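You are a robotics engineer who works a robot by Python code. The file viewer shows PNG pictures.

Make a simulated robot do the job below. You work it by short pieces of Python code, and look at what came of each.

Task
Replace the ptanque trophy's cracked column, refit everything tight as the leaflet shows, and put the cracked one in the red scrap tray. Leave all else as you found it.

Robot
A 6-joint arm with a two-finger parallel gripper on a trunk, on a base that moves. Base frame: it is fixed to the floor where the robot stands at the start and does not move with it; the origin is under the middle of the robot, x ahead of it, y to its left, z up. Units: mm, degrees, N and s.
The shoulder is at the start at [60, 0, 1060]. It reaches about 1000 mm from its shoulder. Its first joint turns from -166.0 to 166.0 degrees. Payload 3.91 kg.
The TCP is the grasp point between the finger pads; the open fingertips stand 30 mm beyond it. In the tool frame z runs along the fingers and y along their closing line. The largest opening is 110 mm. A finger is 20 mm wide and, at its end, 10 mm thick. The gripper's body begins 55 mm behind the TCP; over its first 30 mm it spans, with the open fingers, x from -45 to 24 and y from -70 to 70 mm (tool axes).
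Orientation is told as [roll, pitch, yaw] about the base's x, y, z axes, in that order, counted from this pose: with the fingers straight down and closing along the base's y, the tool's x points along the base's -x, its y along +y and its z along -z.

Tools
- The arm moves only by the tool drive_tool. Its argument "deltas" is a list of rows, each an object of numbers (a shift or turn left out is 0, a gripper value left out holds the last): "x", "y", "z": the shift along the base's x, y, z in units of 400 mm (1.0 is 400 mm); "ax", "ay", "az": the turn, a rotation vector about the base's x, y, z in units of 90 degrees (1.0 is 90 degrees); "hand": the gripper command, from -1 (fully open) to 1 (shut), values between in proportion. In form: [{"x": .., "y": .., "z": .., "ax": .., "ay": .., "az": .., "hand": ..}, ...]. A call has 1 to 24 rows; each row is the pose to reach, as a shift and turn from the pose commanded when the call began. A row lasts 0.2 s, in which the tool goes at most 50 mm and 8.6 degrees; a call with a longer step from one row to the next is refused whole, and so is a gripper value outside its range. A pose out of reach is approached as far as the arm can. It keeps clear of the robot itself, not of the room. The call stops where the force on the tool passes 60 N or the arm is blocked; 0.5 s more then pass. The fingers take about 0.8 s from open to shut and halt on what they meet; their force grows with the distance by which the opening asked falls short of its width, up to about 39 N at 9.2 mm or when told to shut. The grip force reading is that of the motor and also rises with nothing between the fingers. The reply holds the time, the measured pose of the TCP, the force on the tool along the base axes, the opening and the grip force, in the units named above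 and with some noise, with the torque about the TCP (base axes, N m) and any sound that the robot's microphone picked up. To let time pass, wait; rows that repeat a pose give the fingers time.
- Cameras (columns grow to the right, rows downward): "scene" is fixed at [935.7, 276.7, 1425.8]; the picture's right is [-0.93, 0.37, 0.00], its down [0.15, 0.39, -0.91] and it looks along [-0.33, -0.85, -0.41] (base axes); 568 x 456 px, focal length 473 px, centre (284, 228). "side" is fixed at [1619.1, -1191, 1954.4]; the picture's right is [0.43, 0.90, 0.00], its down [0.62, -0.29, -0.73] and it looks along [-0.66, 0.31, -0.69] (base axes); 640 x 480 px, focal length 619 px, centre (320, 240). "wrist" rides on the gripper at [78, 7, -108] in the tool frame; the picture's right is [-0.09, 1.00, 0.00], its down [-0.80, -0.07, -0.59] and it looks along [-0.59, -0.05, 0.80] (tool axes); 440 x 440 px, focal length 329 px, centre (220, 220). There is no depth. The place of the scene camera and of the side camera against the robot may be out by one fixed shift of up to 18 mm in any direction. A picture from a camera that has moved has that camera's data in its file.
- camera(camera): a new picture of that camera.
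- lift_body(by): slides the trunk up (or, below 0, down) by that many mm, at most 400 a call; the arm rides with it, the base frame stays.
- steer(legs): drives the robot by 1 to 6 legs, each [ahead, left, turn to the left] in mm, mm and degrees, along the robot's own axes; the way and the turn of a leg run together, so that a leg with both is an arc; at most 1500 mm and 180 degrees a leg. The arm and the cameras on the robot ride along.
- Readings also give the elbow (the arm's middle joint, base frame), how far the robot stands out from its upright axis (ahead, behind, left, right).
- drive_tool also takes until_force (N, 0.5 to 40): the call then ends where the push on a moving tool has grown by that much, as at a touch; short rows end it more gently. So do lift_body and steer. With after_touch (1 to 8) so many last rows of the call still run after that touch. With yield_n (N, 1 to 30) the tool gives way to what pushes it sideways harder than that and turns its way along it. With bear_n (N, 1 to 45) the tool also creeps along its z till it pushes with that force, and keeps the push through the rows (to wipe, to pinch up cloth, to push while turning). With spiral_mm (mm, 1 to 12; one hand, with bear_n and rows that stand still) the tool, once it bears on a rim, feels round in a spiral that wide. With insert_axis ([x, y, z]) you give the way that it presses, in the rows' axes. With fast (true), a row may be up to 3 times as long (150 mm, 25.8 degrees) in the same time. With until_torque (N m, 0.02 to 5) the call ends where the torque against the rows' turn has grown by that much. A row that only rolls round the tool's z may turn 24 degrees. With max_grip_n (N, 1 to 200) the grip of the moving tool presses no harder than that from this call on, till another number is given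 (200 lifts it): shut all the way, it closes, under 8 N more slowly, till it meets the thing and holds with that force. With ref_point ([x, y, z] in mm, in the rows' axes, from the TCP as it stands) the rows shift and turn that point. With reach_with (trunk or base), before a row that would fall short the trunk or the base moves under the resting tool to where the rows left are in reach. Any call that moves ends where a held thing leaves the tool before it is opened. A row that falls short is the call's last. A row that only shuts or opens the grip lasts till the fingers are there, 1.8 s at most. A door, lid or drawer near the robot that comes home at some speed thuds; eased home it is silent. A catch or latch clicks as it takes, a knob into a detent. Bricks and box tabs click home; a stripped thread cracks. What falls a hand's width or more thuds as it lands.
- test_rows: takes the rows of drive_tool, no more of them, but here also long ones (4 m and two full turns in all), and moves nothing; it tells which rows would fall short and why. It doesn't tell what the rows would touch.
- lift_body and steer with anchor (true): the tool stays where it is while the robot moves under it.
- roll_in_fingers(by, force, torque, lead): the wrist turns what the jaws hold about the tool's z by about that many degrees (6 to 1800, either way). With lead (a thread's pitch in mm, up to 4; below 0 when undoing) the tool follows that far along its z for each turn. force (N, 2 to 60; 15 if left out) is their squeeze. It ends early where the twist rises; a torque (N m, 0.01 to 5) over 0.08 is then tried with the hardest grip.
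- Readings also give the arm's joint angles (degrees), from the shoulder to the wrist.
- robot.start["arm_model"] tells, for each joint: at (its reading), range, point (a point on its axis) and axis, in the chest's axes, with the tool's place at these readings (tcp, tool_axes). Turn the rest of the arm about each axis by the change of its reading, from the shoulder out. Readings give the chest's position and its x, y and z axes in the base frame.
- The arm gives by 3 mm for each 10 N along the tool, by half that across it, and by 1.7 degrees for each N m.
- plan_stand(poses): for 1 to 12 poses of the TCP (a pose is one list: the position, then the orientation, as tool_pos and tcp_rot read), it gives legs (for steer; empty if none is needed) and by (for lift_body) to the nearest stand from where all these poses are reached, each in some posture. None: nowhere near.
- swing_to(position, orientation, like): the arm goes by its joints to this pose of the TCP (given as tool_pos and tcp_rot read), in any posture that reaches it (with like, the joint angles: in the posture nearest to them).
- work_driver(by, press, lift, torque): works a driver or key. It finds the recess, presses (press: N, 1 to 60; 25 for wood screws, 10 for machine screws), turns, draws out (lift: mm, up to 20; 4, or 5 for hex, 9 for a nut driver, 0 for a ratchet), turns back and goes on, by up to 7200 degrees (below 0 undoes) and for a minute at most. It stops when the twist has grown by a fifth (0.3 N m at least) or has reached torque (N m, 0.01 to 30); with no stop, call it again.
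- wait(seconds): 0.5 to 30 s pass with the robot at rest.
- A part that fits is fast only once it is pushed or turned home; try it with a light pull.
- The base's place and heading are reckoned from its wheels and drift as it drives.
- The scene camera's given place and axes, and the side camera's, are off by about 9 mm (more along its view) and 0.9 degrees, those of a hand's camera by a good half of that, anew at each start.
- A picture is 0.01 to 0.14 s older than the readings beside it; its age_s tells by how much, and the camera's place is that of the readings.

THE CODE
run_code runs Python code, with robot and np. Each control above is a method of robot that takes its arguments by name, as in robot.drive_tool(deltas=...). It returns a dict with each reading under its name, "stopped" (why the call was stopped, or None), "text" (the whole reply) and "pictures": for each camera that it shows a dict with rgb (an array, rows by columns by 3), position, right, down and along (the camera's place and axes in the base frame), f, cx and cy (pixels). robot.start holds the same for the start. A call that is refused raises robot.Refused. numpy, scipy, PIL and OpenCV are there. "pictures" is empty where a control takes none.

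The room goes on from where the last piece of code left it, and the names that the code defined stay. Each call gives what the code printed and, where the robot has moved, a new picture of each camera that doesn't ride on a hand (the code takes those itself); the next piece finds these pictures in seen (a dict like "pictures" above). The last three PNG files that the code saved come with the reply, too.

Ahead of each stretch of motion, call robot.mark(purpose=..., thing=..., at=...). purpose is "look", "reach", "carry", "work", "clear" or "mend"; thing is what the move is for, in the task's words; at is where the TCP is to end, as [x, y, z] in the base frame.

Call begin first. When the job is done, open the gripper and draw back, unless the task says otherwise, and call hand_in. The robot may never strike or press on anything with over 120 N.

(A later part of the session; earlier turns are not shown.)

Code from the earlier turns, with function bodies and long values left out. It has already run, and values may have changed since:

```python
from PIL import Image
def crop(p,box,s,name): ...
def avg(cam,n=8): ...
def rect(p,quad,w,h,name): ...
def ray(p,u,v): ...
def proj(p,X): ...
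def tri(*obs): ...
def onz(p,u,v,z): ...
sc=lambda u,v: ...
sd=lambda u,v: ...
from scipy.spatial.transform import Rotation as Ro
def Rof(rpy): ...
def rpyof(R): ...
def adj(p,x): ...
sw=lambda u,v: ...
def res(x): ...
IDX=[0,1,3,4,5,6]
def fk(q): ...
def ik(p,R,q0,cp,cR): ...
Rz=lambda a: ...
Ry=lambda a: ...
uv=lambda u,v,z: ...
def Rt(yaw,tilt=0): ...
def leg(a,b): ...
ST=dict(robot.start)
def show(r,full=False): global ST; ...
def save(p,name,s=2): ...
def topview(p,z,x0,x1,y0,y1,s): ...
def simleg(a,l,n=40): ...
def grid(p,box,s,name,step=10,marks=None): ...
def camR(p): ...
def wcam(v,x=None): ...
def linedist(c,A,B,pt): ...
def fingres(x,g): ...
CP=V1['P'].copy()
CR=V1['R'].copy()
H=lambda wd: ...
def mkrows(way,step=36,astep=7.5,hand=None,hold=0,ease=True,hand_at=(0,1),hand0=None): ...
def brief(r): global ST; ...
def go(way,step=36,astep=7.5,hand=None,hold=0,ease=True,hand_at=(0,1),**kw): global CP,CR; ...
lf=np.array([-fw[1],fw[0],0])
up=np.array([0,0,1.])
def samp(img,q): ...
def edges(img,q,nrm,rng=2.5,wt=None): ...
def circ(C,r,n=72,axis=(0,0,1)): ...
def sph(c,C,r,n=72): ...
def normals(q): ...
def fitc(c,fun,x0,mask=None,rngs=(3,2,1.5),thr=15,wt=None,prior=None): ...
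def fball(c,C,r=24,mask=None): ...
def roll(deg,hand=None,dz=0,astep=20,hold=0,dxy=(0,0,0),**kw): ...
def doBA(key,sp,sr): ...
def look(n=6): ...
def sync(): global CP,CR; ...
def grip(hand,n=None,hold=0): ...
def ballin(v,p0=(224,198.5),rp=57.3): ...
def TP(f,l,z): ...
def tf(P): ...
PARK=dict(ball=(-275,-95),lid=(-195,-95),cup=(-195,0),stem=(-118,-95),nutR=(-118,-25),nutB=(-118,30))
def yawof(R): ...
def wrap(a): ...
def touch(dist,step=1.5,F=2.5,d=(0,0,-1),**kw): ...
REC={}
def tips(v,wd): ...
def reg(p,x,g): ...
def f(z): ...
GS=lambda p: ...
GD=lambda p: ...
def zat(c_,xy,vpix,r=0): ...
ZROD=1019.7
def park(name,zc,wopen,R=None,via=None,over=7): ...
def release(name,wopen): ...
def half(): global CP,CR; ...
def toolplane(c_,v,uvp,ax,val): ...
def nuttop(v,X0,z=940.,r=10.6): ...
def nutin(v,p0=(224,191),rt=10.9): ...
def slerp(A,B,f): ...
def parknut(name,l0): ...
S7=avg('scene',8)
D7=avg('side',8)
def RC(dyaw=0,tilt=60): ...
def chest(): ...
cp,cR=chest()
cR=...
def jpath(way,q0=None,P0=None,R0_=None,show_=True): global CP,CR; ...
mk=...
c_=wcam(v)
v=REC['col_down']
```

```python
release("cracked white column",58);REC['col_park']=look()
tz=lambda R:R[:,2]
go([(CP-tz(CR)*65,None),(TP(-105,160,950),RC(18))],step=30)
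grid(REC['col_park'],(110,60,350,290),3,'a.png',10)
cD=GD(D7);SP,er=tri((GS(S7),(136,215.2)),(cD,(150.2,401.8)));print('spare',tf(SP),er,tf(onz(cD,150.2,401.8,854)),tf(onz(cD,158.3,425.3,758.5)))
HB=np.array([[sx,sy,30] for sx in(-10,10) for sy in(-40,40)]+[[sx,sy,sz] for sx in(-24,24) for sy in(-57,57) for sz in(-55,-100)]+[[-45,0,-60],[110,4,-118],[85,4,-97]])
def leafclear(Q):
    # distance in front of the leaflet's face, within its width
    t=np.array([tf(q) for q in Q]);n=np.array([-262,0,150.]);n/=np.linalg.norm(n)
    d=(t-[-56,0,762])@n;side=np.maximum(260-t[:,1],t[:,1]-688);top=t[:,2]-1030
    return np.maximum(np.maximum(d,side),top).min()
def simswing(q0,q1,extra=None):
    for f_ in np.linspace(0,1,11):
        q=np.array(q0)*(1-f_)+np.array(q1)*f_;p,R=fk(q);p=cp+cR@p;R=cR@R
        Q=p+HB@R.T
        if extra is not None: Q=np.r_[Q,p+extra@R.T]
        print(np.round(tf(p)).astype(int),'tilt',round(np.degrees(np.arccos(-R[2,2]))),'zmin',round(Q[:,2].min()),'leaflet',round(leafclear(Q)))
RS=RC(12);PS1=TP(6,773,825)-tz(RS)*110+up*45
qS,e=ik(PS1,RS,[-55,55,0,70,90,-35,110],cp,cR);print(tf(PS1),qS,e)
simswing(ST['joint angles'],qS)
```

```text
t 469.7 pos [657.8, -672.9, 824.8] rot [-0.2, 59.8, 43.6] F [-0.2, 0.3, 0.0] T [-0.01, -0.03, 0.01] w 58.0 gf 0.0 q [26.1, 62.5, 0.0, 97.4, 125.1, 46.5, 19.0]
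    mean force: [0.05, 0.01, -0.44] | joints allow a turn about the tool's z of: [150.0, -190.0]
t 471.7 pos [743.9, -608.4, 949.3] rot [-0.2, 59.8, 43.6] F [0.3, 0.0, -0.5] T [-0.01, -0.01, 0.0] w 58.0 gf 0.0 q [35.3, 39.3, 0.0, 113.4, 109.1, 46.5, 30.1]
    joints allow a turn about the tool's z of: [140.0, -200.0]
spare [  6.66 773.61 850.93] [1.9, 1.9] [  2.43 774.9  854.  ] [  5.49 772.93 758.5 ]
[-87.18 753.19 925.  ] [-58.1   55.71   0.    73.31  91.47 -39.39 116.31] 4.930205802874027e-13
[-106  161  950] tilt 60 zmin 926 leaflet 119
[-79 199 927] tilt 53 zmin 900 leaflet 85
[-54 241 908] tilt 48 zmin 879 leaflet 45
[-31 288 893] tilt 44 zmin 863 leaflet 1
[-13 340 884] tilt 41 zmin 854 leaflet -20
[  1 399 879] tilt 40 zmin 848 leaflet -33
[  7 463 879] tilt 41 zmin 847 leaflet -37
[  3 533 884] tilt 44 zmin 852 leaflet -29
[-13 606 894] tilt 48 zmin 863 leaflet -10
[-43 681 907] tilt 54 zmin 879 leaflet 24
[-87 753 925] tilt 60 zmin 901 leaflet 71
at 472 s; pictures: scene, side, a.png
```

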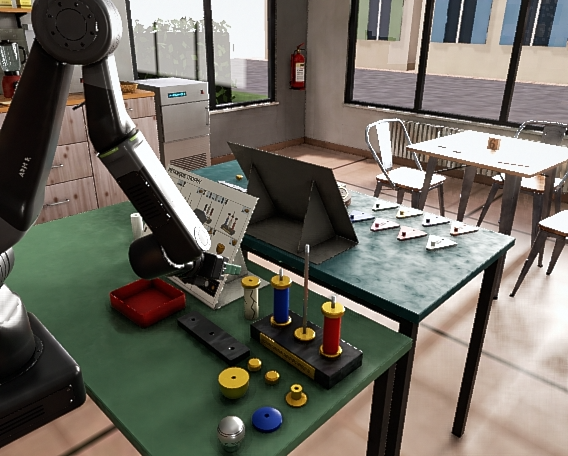

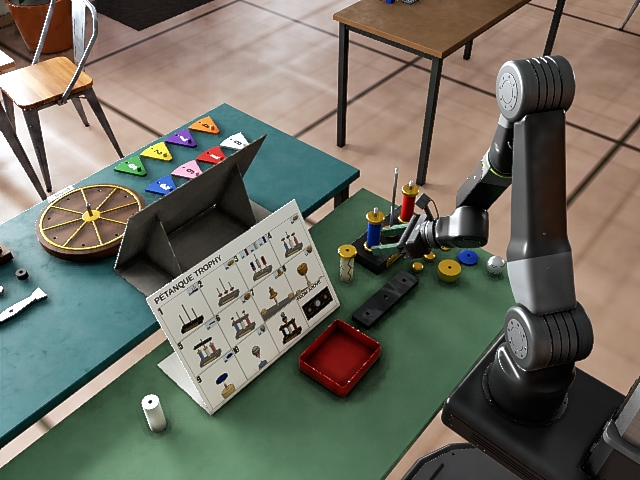

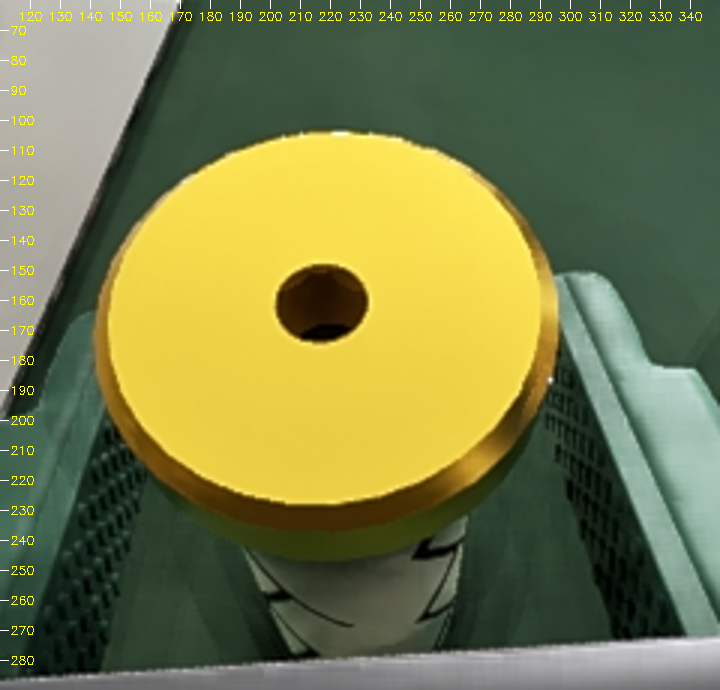

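```python
def swingclear(q0,q1,extra=None):
    lc=1e9;zm=1e9;L_=0;pp=None
    for f_ in np.linspace(0,1,15):
        q=np.array(q0)*(1-f_)+np.array(q1)*f_;p,R=fk(q);p=cp+cR@p;R=cR@R;Q=p+HB@R.T
        if extra is not None: Q=np.r_[Q,p+extra@R.T]
        lc=min(lc,leafclear(Q));zm=min(zm,Q[:,2].min());L_+=0 if pp is None else np.linalg.norm(p-pp);pp=p
    return lc,zm,L_
res_=[]
for f_ in(-90,-130,-170,-210):
  for l_ in (560,640,720):
    for z_ in (950,1000,1060):
      for dy in(12,30):
        q1,e=ik(TP(f_,l_,z_),RC(dy),[-50,45,0,85,90,-35,110],cp,cR)
        if e<1 and q1[5]<-15:
            lc,zm,L_=swingclear(ST['joint angles'],q1);res_.append((round(L_+np.linalg.norm(TP(f_,l_,z_)-TP(-50,760,860))),f_,l_,z_,dy,round(lc),round(zm),np.round(q1[IDX]).astype(int).tolist()))
for x_ in sorted([x_ for x_ in res_ if x_[5]>55])[:14]: print(x_)
```

```text
(669, -130, 560, 950, 12, 70, 841, [-53, 42, 106, 64, -40, 146])
(689, -130, 560, 1000, 12, 69, 872, [-51, 34, 105, 74, -36, 132])
(690, -170, 560, 950, 12, 78, 839, [-58, 41, 109, 67, -43, 148])
(694, -130, 560, 950, 30, 77, 828, [-49, 42, 114, 30, -38, 166])
(695, -90, 560, 1000, 30, 67, 857, [-44, 35, 108, 32, -25, 158])
(701, -130, 560, 1000, 30, 90, 858, [-49, 33, 112, 37, -29, 156])
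(709, -170, 560, 1000, 12, 77, 871, [-56, 32, 109, 76, -39, 134])
(711, -170, 560, 950, 30, 92, 828, [-55, 41, 117, 35, -41, 166])
(711, -170, 640, 950, 30, 71, 838, [-60, 42, 105, 51, -35, 152])
(712, -130, 640, 1000, 30, 59, 870, [-54, 36, 100, 58, -25, 138])
(717, -170, 560, 1000, 30, 92, 859, [-54, 31, 116, 43, -32, 154])
(720, -210, 560, 950, 12, 81, 838, [-63, 40, 113, 71, -47, 149])
(730, -130, 560, 1060, 30, 85, 901, [-46, 23, 107, 58, -17, 132])
(734, -170, 640, 1000, 30, 72, 870, [-58, 34, 104, 61, -29, 138])
at 472 s; pictures: none, as the robot has not moved
```

```python
RS=RC(6);PM=TP(-145,560,1010);RM=RC(12)
qM,e=ik(PM,RM,[-50,35,0,105,75,-36,130],cp,cR);print(qM,e,swingclear(ST['joint angles'],qM))
SPX=TP(5.5,773.5,824.5)
wayS=[(TP(-120,735,925),RS),(SPX-tz(RS)*62,RS)]
jpath(wayS+[(SPX,RS)],qM,PM,RM)
def swing(P_,R_,like):
    global CP,CR
    r=brief(robot.swing_to(position=[float(a) for a in P_],orientation=[float(a) for a in rpyof(R_)],like=[float(a) for a in like]))
    if r['stopped']: sync()
    else: CP,CR=np.array(P_),R_
    return r
robot.mark(purpose='reach',thing="spare white column",at=SPX.tolist())
qC=list(ST['joint angles'])
r=swing(PM,RM,qM)
assert not r['stopped'] and np.abs(np.array(r['joint angles'])-qM).max()<8
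go(wayS,hand=H(56))
V19=look();c_=wcam(V19)
mk2=np.r_[circ(TP(5.5,773.5,853),17,24),circ(TP(5.5,773.5,758.5),17,24)]
grid(V19,(20,0,420,300),3,'a.png',20,marks=proj(c_,mk2))
```

```text
[-52.55  31.25   0.   105.91  76.66 -36.18 130.22] 5.36004871613842e-13 (np.float64(72.68631089926983), np.float64(878.175053512352), np.float64(433.6348319560677))
[-143  571 1005] [-53  33 104  78 -37 130] 0.0
[-137  614  984] [-56  39  98  82 -40 128] 0.0
[-131  657  963] [-58  44  91  87 -42 126] 0.0
[-125  701  942] [-60  50  83  91 -44 123] 0.0
[-113  738  918] [-61  56  75  94 -46 120] 0.0
[-80 753 887] [-58  61  69  94 -44 119] 0.0
[-47 768 855] [-56  67  62  94 -43 117] 0.0
[ -5 772 831] [-53  72  56  94 -40 114] 0.0
[  6 774 824] [-52  73  54  94 -40 113] 0.0
t 476.2 pos [951.6, -951.4, 1010.1] rot [0.2, 59.7, 37.8] F [0.0, -0.5, 0.1] T [0.01, 0.02, -0.01] w 58.0 gf 0.0 q [-52.3, 31.1, 0.0, 105.9, 76.9, -35.8, 129.8]
t 479.3 pos [953.1, -1183.0, 856.2] rot [0.3, 60.0, 31.7] F [0.5, -0.1, 0.1] T [0.0, 0.01, -0.04] w 55.7 gf 0.0 q [-56.3, 66.7, 0.0, 62.3, 94.2, -42.7, 116.4]
    joints allow a turn about the tool's z of: [50.0, -290.0]
at 479 s; pictures: scene, side, a.png
```

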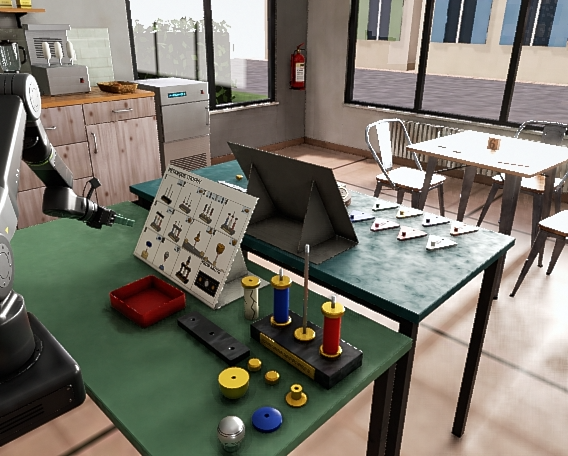

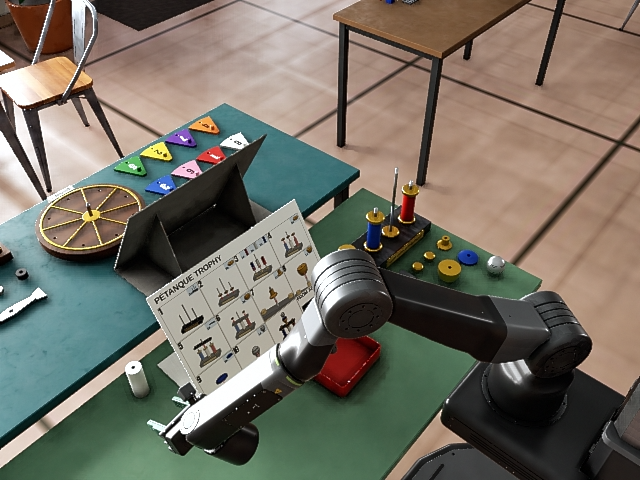

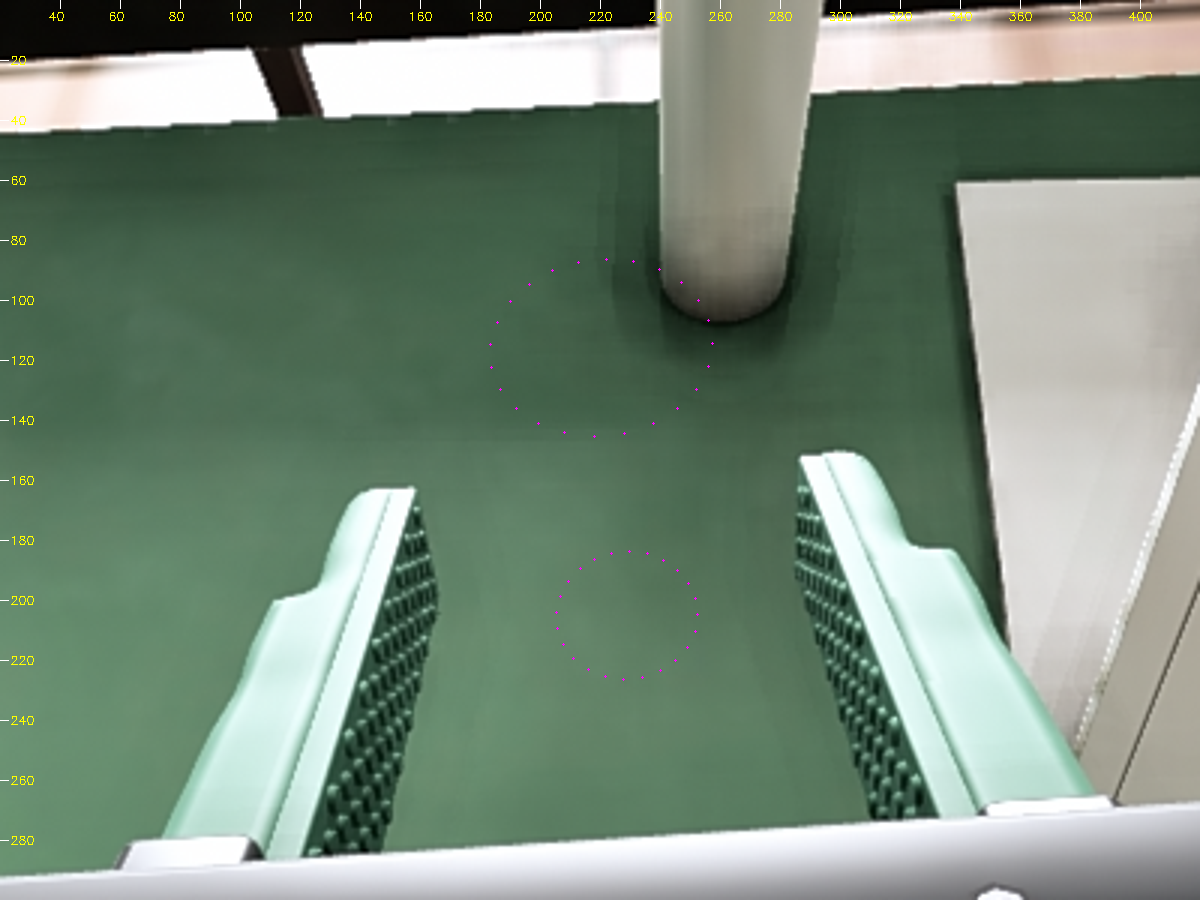

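```python
D8=avg('side',6);S8=avg('scene',6);cD=GD(D8)
Xb=onz(c_,261.3,91,758.5);print(tf(Xb))
x,e,m=fitc(c_,lambda x:circ([x[0],x[1],758.5],17.2),Xb[:2],mask=lambda q:q[:,1]>93,rngs=(3,2,1.5),thr=8);Xb=np.r_[x,758.5];print(tf(Xb),m,len(e))
print('side top',tf(onz(cD,133.3,367,851)),proj(cD,Xb+up*93))
print('leaflet foot corner',tf(onz(c_,338.5,60.7,761)),tf(onz(c_,356,215,761)),'edge',tf(onz(c_,380,250,762)))
Image.fromarray(np.hstack([grid(D7,(100,280,260,470),4.5,None,20),grid(D8,(100,280,260,470),4.5,None,20)])).save('a.png')
d1=np.abs(S8['rgb'].astype(int)-S7['rgb']).max(2);d2=np.abs(D8['rgb'].astype(int)-D7['rgb']).max(2)
Image.fromarray(np.hstack([np.pad(d1,((0,24),(0,0))),d2]).clip(0,85).astype(np.uint8)*3).save('b.png')
grid(V19,(200,0,440,300),4,'c.png',20,marks=proj(c_,circ(Xb,17.2,24)))
```

```text
[112.03 750.69 758.5 ]
[111.93 750.96 758.5 ] 0.11539769271690364 33
side top [ 99.79 748.72 851.  ] [129.01 364.22]
leaflet foot corner [142.5  685.38 761.  ] [ -1.91 686.05 761.  ] edge [-26.93 673.87 762.  ]
at 479 s; pictures: a.png, b.png, c.png
```

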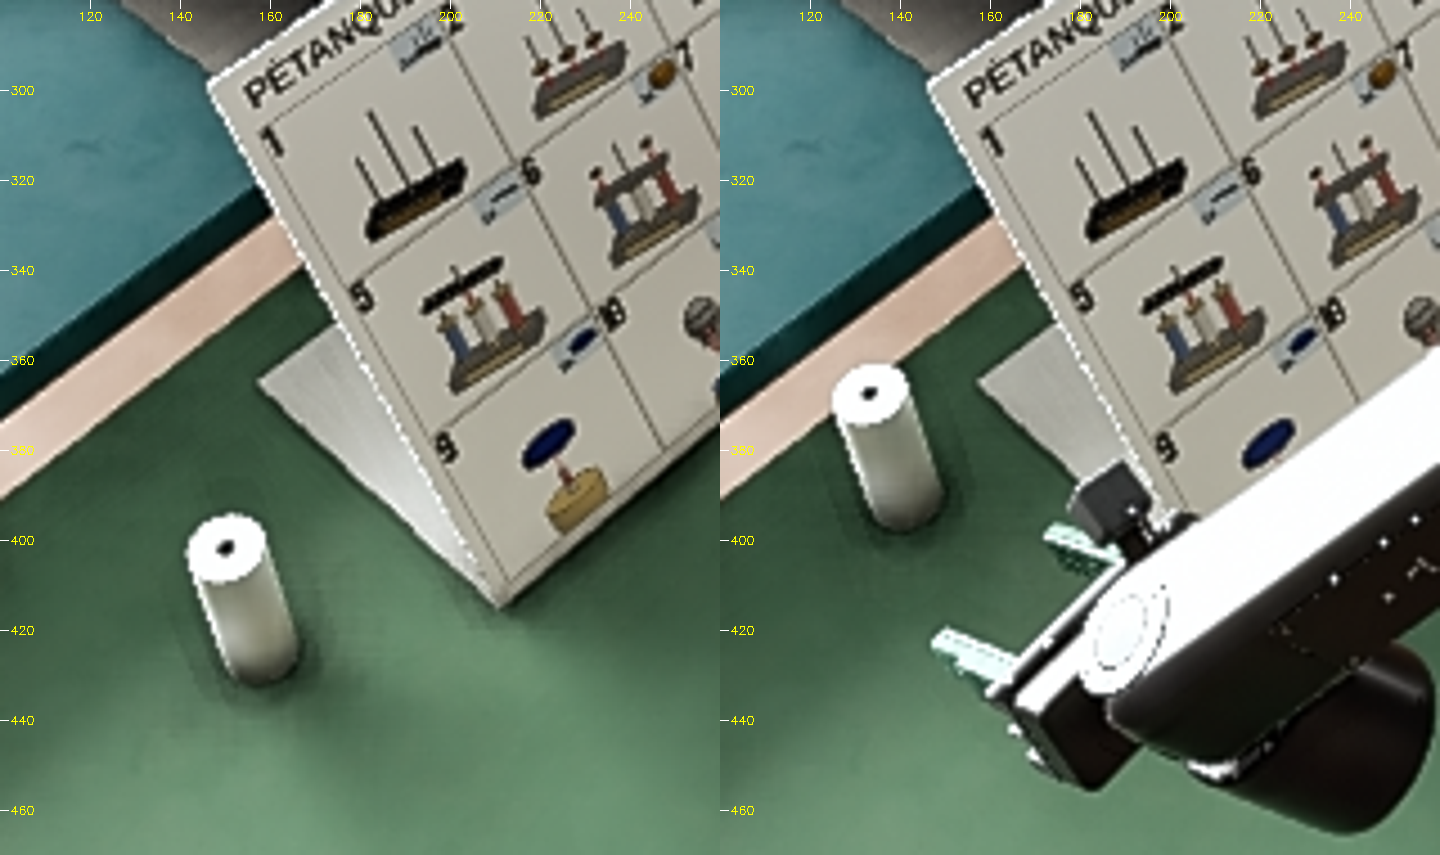

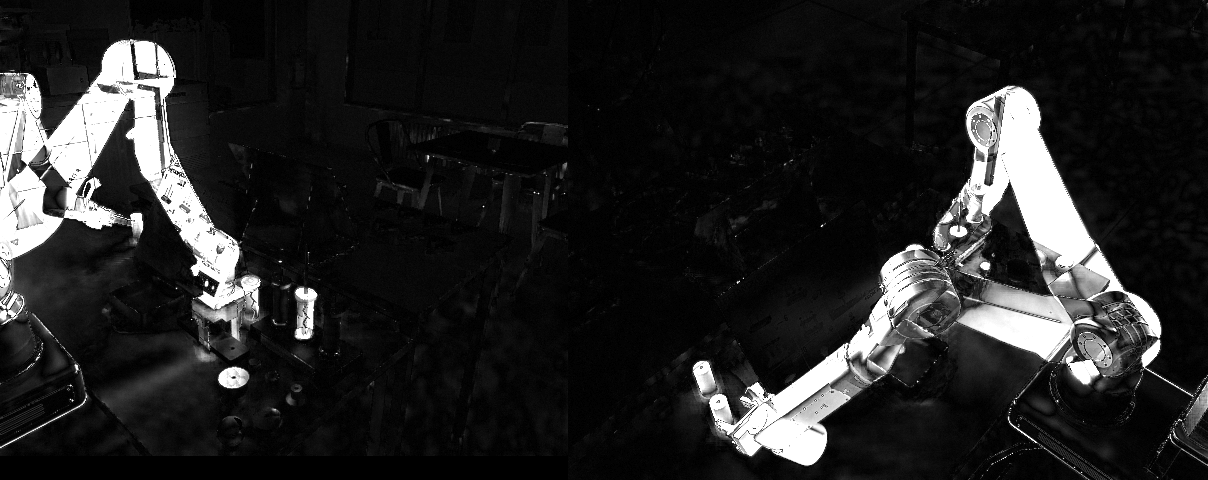

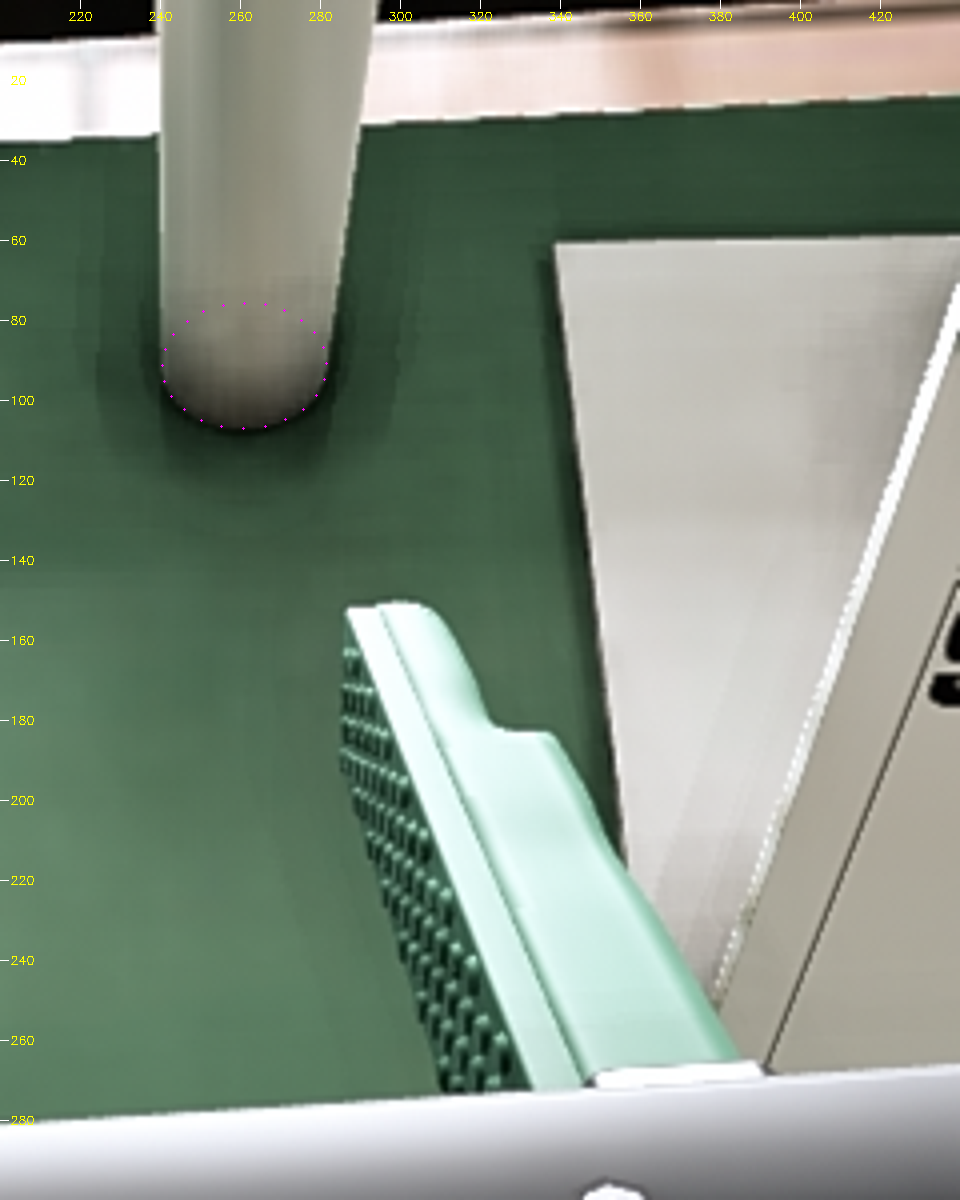

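```python
def sideclear(P_,R_,wd=56):
    Q=[[sx,sy,sz] for sx in(-10,10) for sy in(-wd/2-16,wd/2+16) for sz in (30,0,-50)]+[[sx,sy,sz] for sx in(-24,24) for sy in(-57,57) for sz in(-55,-100)]+[[50*np.cos(a),50*np.sin(a),sz] for a in np.arange(8)*np.pi/4 for sz in(-130,-205,-250)]+[[100,sy,-118] for sy in (-20,30)]
    t=np.array([tf(q) for q in P_+np.array(Q)@R_.T]);n=np.array([-262,0,150.]);n/=np.linalg.norm(n)
    return np.maximum((t-[-56,0,762])@n,t[:,1]-686).min()
for dy in (-5,-10,-15,-20):
    R_=RC(dy);G=TP(110,751,824.5);q,e=ik(G,R_,ST['joint angles'],cp,cR)
    print(dy,np.round(q[IDX]),round(e,1),[round(sideclear(G-tz(R_)*b,R_)) for b in(0,30,60,100,140)])
RS=RC(-12);G=TP(110,751,824.5)
wayS=[(TP(0,778,868),RC(-8)),(G-tz(RS)*55,RS)]
rows,poses=mkrows(wayS+[(G,RS)]);print(robot.test_rows(deltas=rows)['text'],[round(sideclear(*p)) for p in poses])
```

```text
-5 [-45.  80.  36. 108. -45.  97.] 0.0 [11, 14, 16, 26, 29]
-10 [-45.  82.  32. 110. -50.  97.] 0.0 [15, 20, 24, 31, 37]
-15 [-46.  83.  28. 113. -56.  96.] 0.0 [14, 21, 28, 37, 46]
-20 [-46.  85.  23. 115. -61.  96.] 0.0 [13, 22, 31, 43, 55]
every row is in reach [40, 43, 41, 32, 24, 18, 16]
at 479 s; pictures: scene, side
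```

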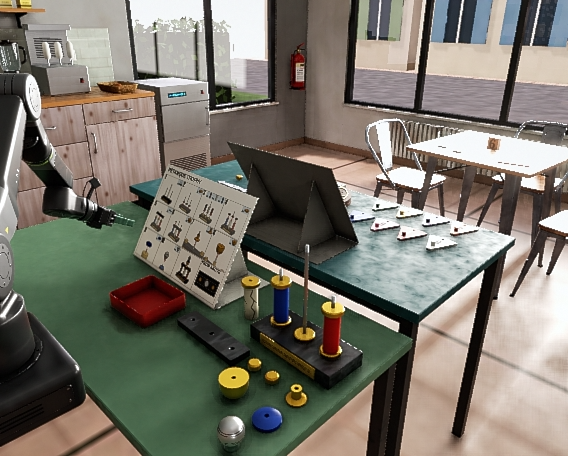

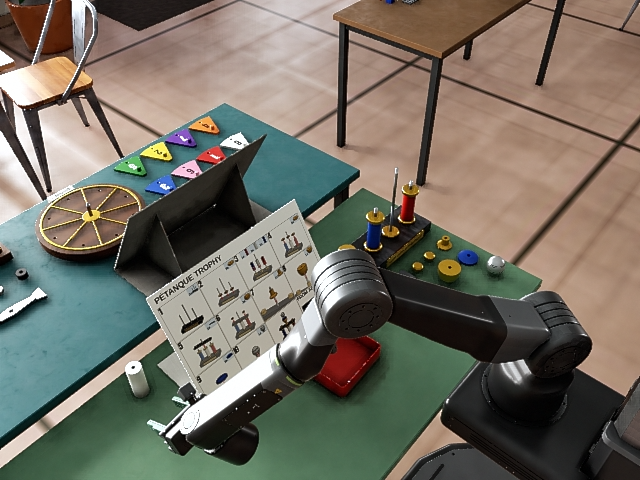

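```python
robot.mark(purpose='reach',thing="spare white column",at=G.tolist())
go(wayS,step=26,hand=H(52))
V20=look();c_=wcam(V20)
mk2=np.r_[circ(TP(112,751,853),17.2,24),circ(TP(112,751,758.5),17.2,24)]
print(tf(V20['P']),np.degrees(Ro.from_matrix(V20['R']@RS.T).as_rotvec()))
grid(V20,(100,0,440,300),3.5,'a.png',20,marks=proj(c_,mk2))
```

```text
t 481.0 pos [850.3, -1222.2, 851.1] rot [-0.1, 59.8, 13.5] F [1.6, -1.3, 0.0] T [-0.04, -0.01, 0.01] w 51.2 gf 0.0 q [-49.0, 76.3, 0.0, 38.9, 110.2, -54.3, 101.1]
    joints allow a turn about the tool's z of: [70.0, -270.0]
[ 63.46 759.65 851.1 ] [-0.   -0.21 -0.01]
at 481 s; pictures: scene, side, a.png
```

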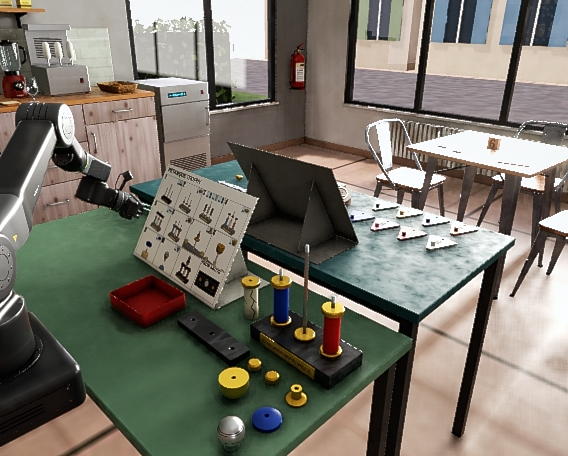

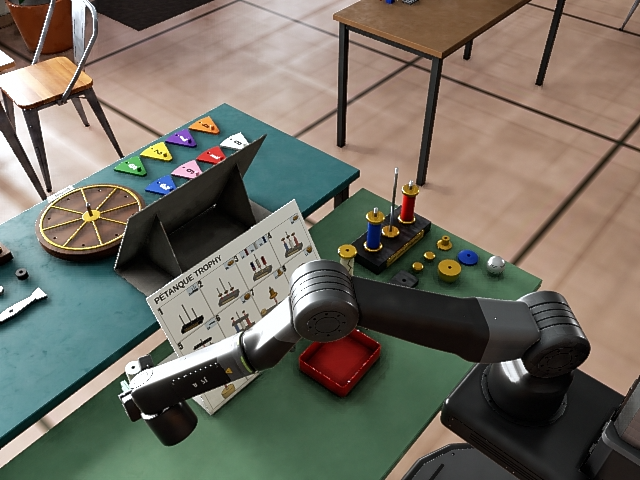

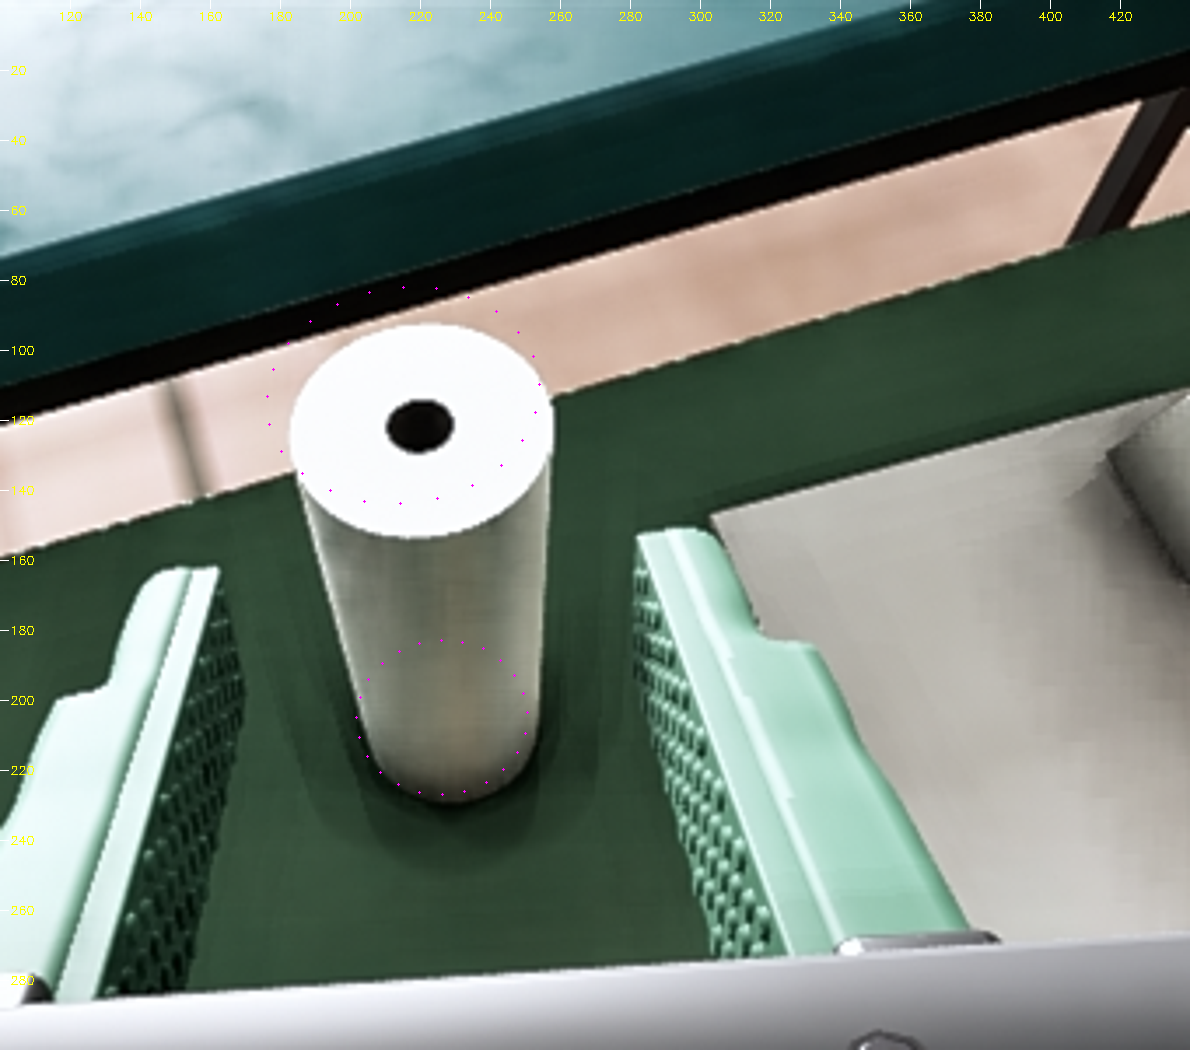

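```python
for rr in (16.5,17,17.5):
    xt,e1,m=fitc(c_,lambda x:circ(x,rr),onz(c_,220,122,849),rngs=(3,2,1.3));xb,e2,m2=fitc(c_,lambda x:circ([xt[0]+x[1]*lf[0],xt[1]+x[1]*lf[1],x[0]],rr),[756,0],mask=lambda q:q[:,1]>212,rngs=(4,2,1.3),thr=8)
    print(rr,tf(xt),m,xb,m2,xt[2]-xb[0])
# the same measure on the ring of the held cracked column
v=REC['col_top'];cc=wcam(v)
for rr in (20.5,21):
    xr,e,m=fitc(cc,lambda x:circ(x,rr),onz(cc,217,160,1116.5),rngs=(4,2,1.3),thr=8,mask=lambda q:(q[:,1]>150)|(np.abs(q[:,0]-220)<30));print(rr,tf(xr)-tf(v['P']),m)
```

```text
16.5 [106.29 750.17 852.51] 0.07529408180000273 [765.99  -0.07] 0.09180370943381908 86.52072783331789
17 [109.16 749.66 849.01] 0.0759732629222851 [759.84  -0.06] 0.08825358350272683 89.16512580194149
17.5 [112.03 749.16 845.51] 0.07918514370434945 [753.68  -0.07] 0.06590382905621112 91.82380665046139
20.5 [ 0.18  0.1  38.06] 0.1772797198383214
21 [ 1.48  0.19 36.12] 0.17642634015716516
at 481 s; pictures: none, as the robot has not moved
```

```python
half();G=TP(109.5,749.7,824.5)
go([(G,RS)],step=18,hand=H(48))
v=look(4);cc=wcam(v);xt,e1,m=fitc(cc,lambda x:circ(x,17.1),TP(109.7,749.6,848.5),rngs=(4,2,1.3));dd=v['R'].T@(xt-v['P']);print(tf(xt),tf(v['P']),m,dd)
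assert abs(dd[1])<2.2 and m<.3
r=grip(1,30,hold=2);REC['new_on']=look();v=REC['new_on'];cc=wcam(v)
xt,e1,m=fitc(cc,lambda x:circ(x,17.1),xt,rngs=(4,2,1.3));print(tf(xt),tf(v['P']),m,v['R'].T@(xt-v['P']),np.degrees(Ro.from_matrix(v['R']@RS.T).as_rotvec()))
grid(v,(110,60,350,290),4.5,'a.png',10,marks=e1)
```

```text
t 482.3 pos [803.5, -1234.6, 827.5] rot [0.3, 59.7, 13.8] F [0.4, -0.4, 0.4] T [-0.01, -0.01, 0.0] w 47.2 gf 0.1 q [-45.5, 81.7, 0.0, 30.9, 111.6, -52.4, 96.4]
    joints allow a turn about the tool's z of: [70.0, -270.0]
[110.48 750.49 850.04] [111.03 750.61 827.5 ] 0.09284302963990847 [ 19.2    0.29 -11.81]
t 483.6 pos [803.7, -1234.1, 825.0] rot [0.5, 60.1, 13.9] F [0.4, 0.4, 0.6] T [-0.01, -0.02, 0.02] w 34.2 gf 26.6 q [-45.6, 81.8, 0.0, 30.9, 111.1, -52.5, 96.8]
    mean force: [-0.17, 0.16, 0.58] | joints allow a turn about the tool's z of: [70.0, -270.0]
[109.57 750.6  848.15] [110.63 750.25 825.  ] 0.15200087746440188 [ 19.51  -0.02 -12.5 ] [ 0.22  0.16 -0.13]
at 484 s; pictures: scene, side, a.png
```

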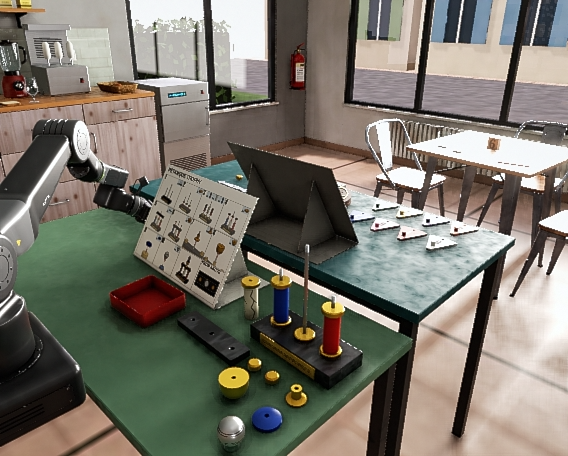

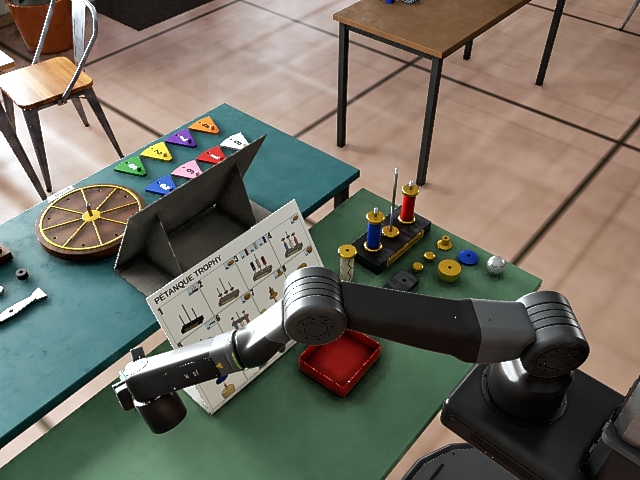

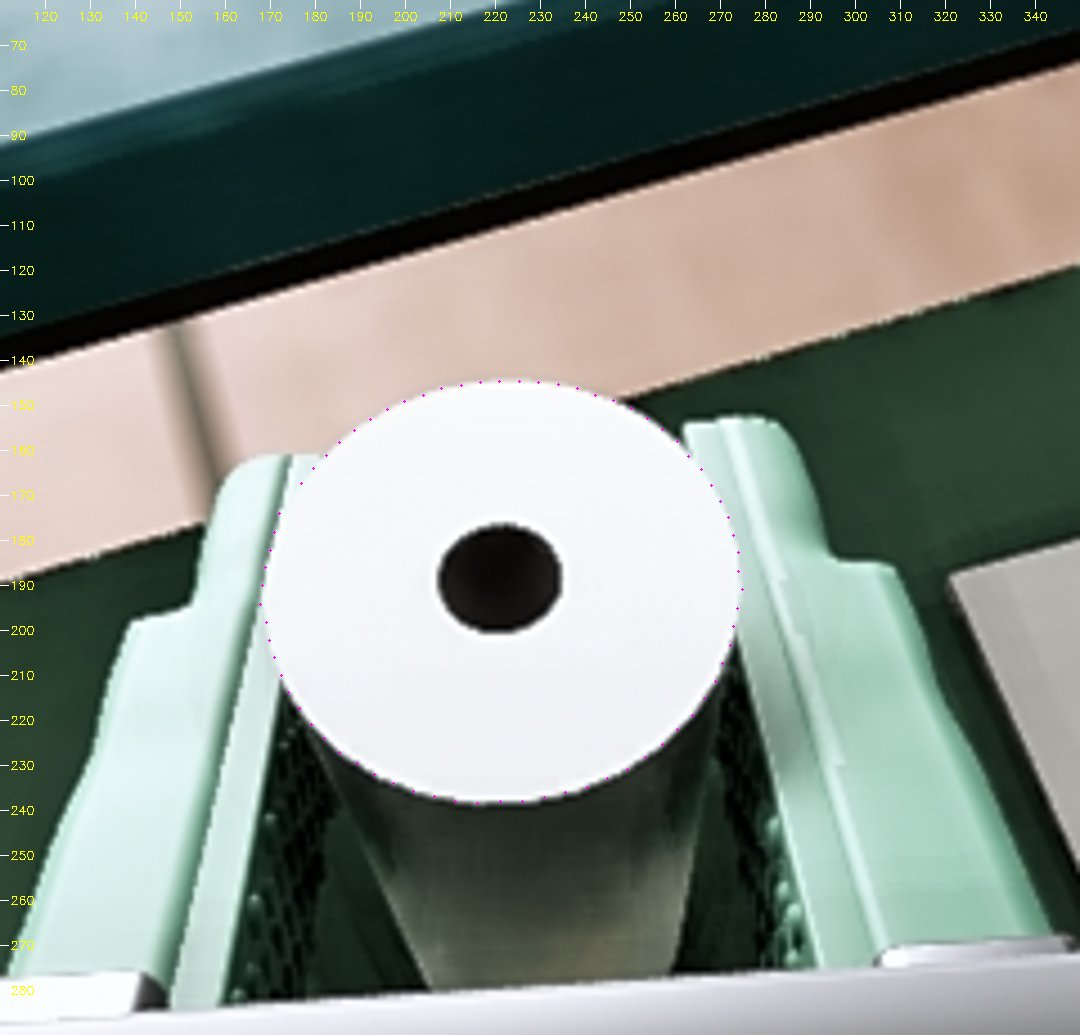

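```python
vt=RC().T@up   # vertical in tool axes
COL=np.array([vt*h+17*(np.cos(a)*np.array([0,1,0])+np.sin(a)*np.cross(vt,[0,1,0])) for h in(-67,24) for a in np.arange(6)*np.pi/3])
PH=TP(-95,25,1110);RH=RC();qH,e=ik(PH,RH,[35,25,0,95,78,33,80],cp,cR)
PM2=TP(-150,580,1040);qM2,e2=ik(PM2,RC(10),qM,cp,cR);print(qH,e,qM2,e2)
simswing(qM2,qH,COL)
wayB=[(CP+up*14-tz(CR)*10,None),(CP+up*30-tz(CR)*130,None),(TP(-115,735,975),RC(0)),(PM2,RC(10))]
rows,poses=mkrows(wayB,step=32);print(len(rows),robot.test_rows(deltas=rows)['text'],[round(sideclear(*p,wd=34)) for p in poses],[round(leafclear(p+COL@R.T)) for p,R in poses])
```

```text
[ 40.29  18.23   0.   100.25  77.76  34.2   82.47] 1.3386487242866078e-11 [-53.71  28.13   0.   102.08  88.45 -37.54 118.23] 4.0757209296879667e-13
[-150  580 1040] tilt 60 zmin 973 leaflet 173
[-107  537 1041] tilt 58 zmin 974 leaflet 138
[ -71  487 1045] tilt 57 zmin 977 leaflet 109
[ -43  433 1049] tilt 56 zmin 981 leaflet 88
[ -23  374 1055] tilt 56 zmin 987 leaflet 74
[ -12  314 1062] tilt 56 zmin 994 leaflet 68
[ -10  252 1070] tilt 56 zmin 1002 leaflet 70
[ -18  190 1079] tilt 57 zmin 1011 leaflet 81
[ -35  131 1089] tilt 58 zmin 1021 leaflet 114
[ -61   76 1099] tilt 59 zmin 1032 leaflet 144
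[ -95   25 1110] tilt 60 zmin 1043 leaflet 195
16 every row is in reach [17, 21, 26, 41, 46, 44, 49, 77, 102, 129, 139, 149, 159, 170, 180, 185] [46, 51, 56, 61, 66, 64, 55, 59, 87, 113, 124, 134, 145, 156, 167, 173]
at 484 s; pictures: scene, side
```

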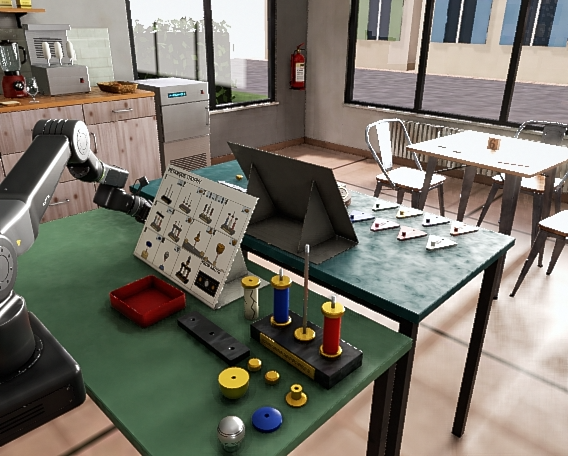

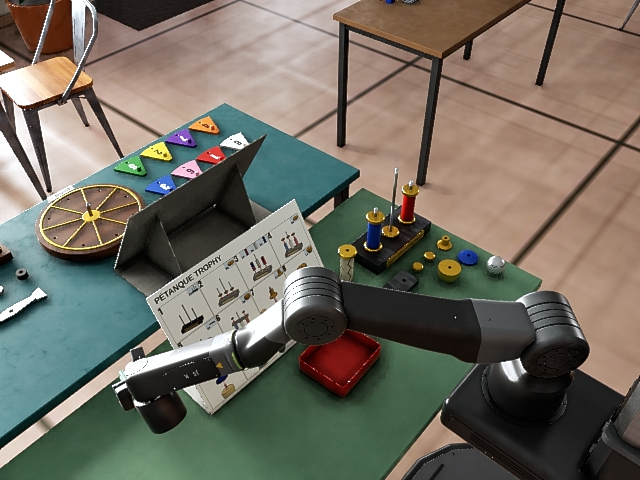

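```python
robot.mark(purpose='carry',thing="spare white column (onto the middle rod)",at=TP(0,-1,873).tolist())
go(wayB,step=32)
r=swing(PH,RH,qH)
assert not r['stopped'] and np.abs(np.array(r['joint angles'])-qH).max()<8
V21=look();cc=wcam(V21)
xt,e1,m=fitc(cc,lambda x:circ(x,17.1),V21['P']+V21['R']@[19.5,0,-12.5],rngs=(3,2,1.3));print(V21['R'].T@(xt-V21['P']),m)
mk=np.r_[circ(TP(0,0,ZROD),3,12),circ(TP(0,75,910.5),21,24),circ(TP(0,-75,910.5),21,24),circ(TP(0,0,807),21,24)]
grid(V21,(60,0,400,290),3.5,'a.png',20,marks=proj(cc,mk))
```

```text
t 487.4 pos [966.1, -968.4, 1042.1] rot [0.1, 60.2, 35.5] F [-0.1, 0.0, -0.1] T [0.01, -0.02, -0.02] w 34.2 gf 26.7 q [-54.0, 27.9, 0.0, 101.9, 88.9, -37.9, 117.9]
    joints allow a turn about the tool's z of: [50.0, -290.0]
Traceback (most recent call last):
  File "code64", line 4, in <module>
    r=swing(PH,RH,qH)
  File "code57", line 9, in swing
    r=brief(robot.swing_to(position=[float(a) for a in P_],orientation=[float(a) for a in rpyof(R_)],like=[float(a) for a in like]))
            ~~~~~~~~~~~~~~^^^^^^^^^^^^^^^^^^^^^^^^^^^^^^^^^^^^^^^^^^^^^^^^^^^^^^^^^^^^^^^^^^^^^^^^^^^^^^^^^^^^^^^^^^^^^^^^^^^^^^^^^
Refused: it found no way there; nothing moved
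at 487 s; pictures: scene, side
```

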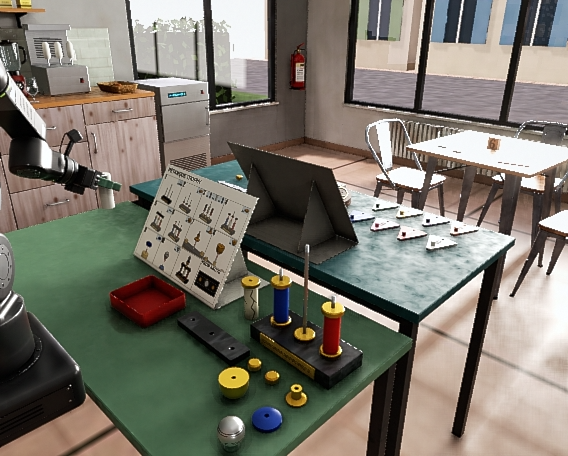

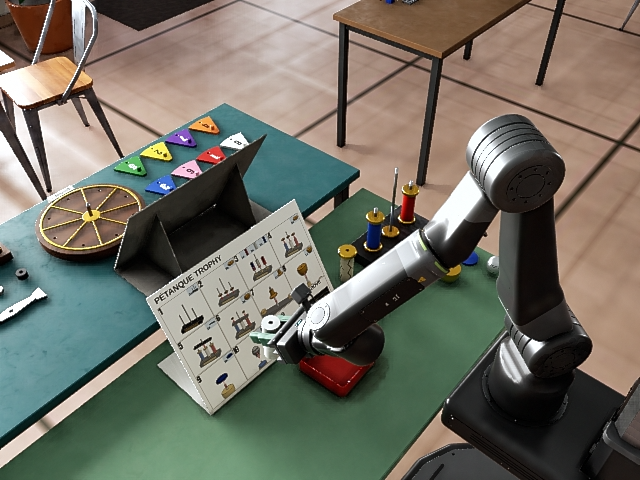

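```python
ok=False
for (f_,l_,z_,dy) in [(-105,100,1100,10),(-105,160,1080,18),(-105,160,1030,18),(-110,230,1060,25),(-105,160,980,18)]:
    PH=TP(f_,l_,z_);RH=RC(dy);qH,e=ik(PH,RH,[30,25,0,105,85,36,70],cp,cR);cl=swingclear(ST['joint angles'],qH,COL);print(f_,l_,z_,qH,e,cl)
    if e>1 or cl[0]<50 or cl[1]<885: continue
    try:
        r=swing(PH,RH,qH);ok=True;break
    except robot.Refused as ex: print('refused',ex)
print(ok)
```

```text
-105 100 1100 [ 35.44  15.67   0.   105.72  80.28  38.02  76.16] 1.4079280185142166e-13 (np.float64(86.09991450909179), np.float64(974.7265055212175), np.float64(533.9962818326568))
refused it found no way there; nothing moved
-105 160 1080 [ 30.07  16.77   0.   109.    84.58  39.62  68.77] 2.1397696102187073e-13 (np.float64(95.39287984536058), np.float64(966.8668591778758), np.float64(462.21123122105047))
refused it found no way there; nothing moved
-105 160 1030 [ 32.36  24.71   0.   111.39  95.23  41.35  52.83] 2.7023064091818667e-13 (np.float64(84.57252204356396), np.float64(929.6216147297318), np.float64(456.3283656404761))
refused it found no way there; nothing moved
-110 230 1060 [ 22.4   17.88   0.   112.84  91.02  38.89  60.99] 2.3516706629633953e-13 (np.float64(106.51400613698281), np.float64(953.2099659007628), np.float64(380.8588335874854))
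refused it found no way there; nothing moved
-105 160 980 [ 34.36  33.74   0.   112.9  104.66  44.42  37.86] 3.295043007448405e-13 (np.float64(71.91057464654071), np.float64(884.8853841284783), np.float64(459.441526272135))
False
at 487 s; pictures: scene, side
```

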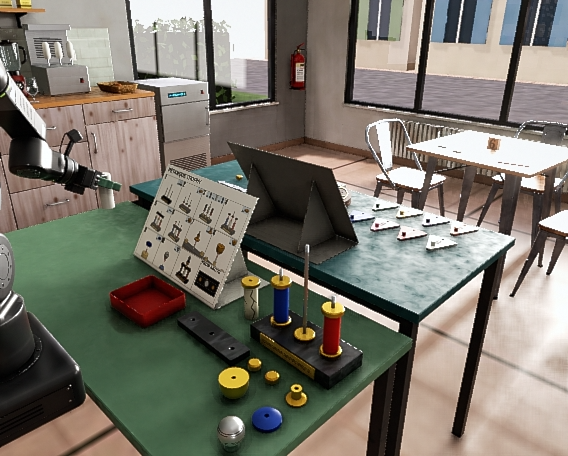

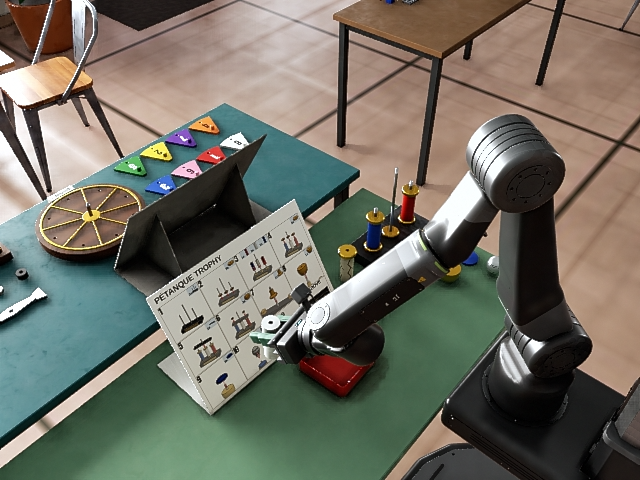

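```python
def fkw(q): p,R=fk(q);return cp+cR@p,cR@R
def jrows(q0,q1,n):
    p0,R0_=fkw(q0);rows=[];poses=[]
    wts=np.ones(n);wts[0]=wts[-1]=.5
    for f_ in np.cumsum(wts)/wts.sum():
        p,R=fkw(np.array(q0)*(1-f_)+np.array(q1)*f_);d=(p-p0)/400;a=np.degrees(Ro.from_matrix(R@R0_.T).as_rotvec())/90
        rows.append({k:float(v) for k,v in zip(('x','y','z','ax','ay','az'),np.r_[d,a])});poses.append((CP+p-p0,R@R0_.T@CR))
    return rows,poses
PH=TP(-95,25,1110);RH=RC();qH,e=ik(PH,RH,[35,25,0,95,78,33,80],cp,cR)
rows,poses=jrows(ST['joint angles'],qH,20)
t_=robot.test_rows(deltas=rows);print(t_)
print([round(leafclear(np.r_[p+COL@R.T,p+HB@R.T])) for p,R in poses])
```

```text
{'stopped': None, 'text': 'every row is in reach', 'every row is in reach': '', 'pictures': {}}
[163, 144, 127, 112, 99, 88, 79, 72, 68, 66, 66, 68, 73, 81, 98, 117, 131, 157, 184, 197]
at 487 s; pictures: scene, side
```

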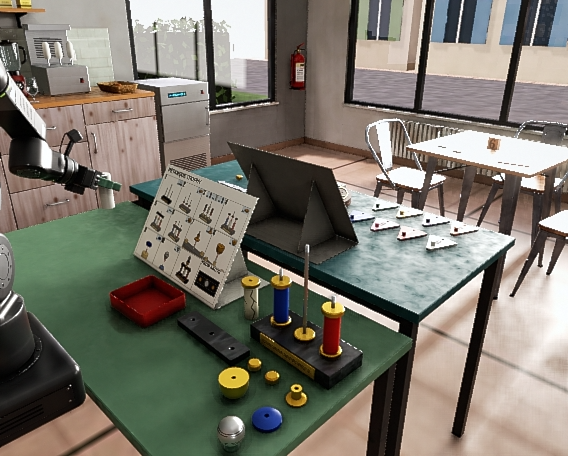

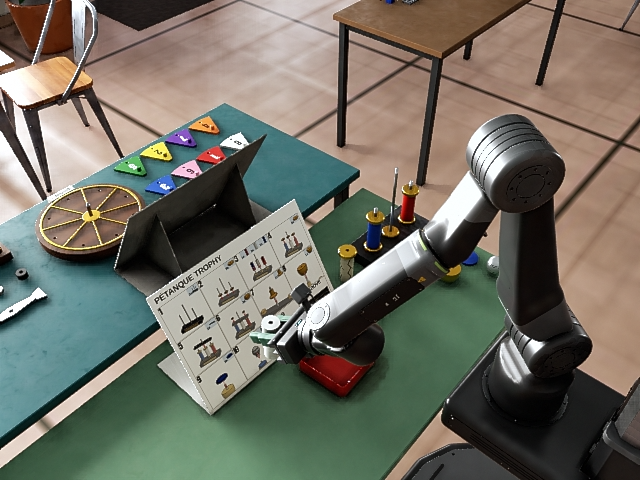

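```python
r=brief(robot.drive_tool(deltas=rows))
if r['stopped']: sync()
else: CP,CR=poses[-1]
print(qH,tf(CP),tf(ST['tool_pos']))
V21=look();cc=wcam(V21)
xt,e1,m=fitc(cc,lambda x:circ(x,17.1),V21['P']+V21['R']@[19.5,0,-12.5],rngs=(3,2,1.3));print(V21['R'].T@(xt-V21['P']),m)
mk=np.r_[circ(TP(0,0,ZROD),3,12),circ(TP(0,75,910.5),21,24),circ(TP(0,-75,910.5),21,24),circ(TP(0,0,807),21,24)]
grid(V21,(60,0,400,290),3.5,'a.png',20,marks=proj(cc,mk))
```

```text
t 491.9 pos [674.8, -489.5, 1109.3] rot [0.1, 59.7, 25.6] F [-0.4, 0.5, -0.8] T [0.02, 0.0, 0.0] w 34.2 gf 26.7 q [40.2, 18.3, 0.0, 99.9, 76.8, 34.1, 83.4]
    joints allow a turn about the tool's z of: [90.0, -250.0]
[ 40.29  18.23   0.   100.25  77.76  34.2   82.47] [ -93.85   23.23 1107.31] [ -94.85   23.05 1109.3 ]
[ 19.53  -0.08 -12.36] 0.08810679968794283
at 492 s; pictures: scene, side, a.png
```

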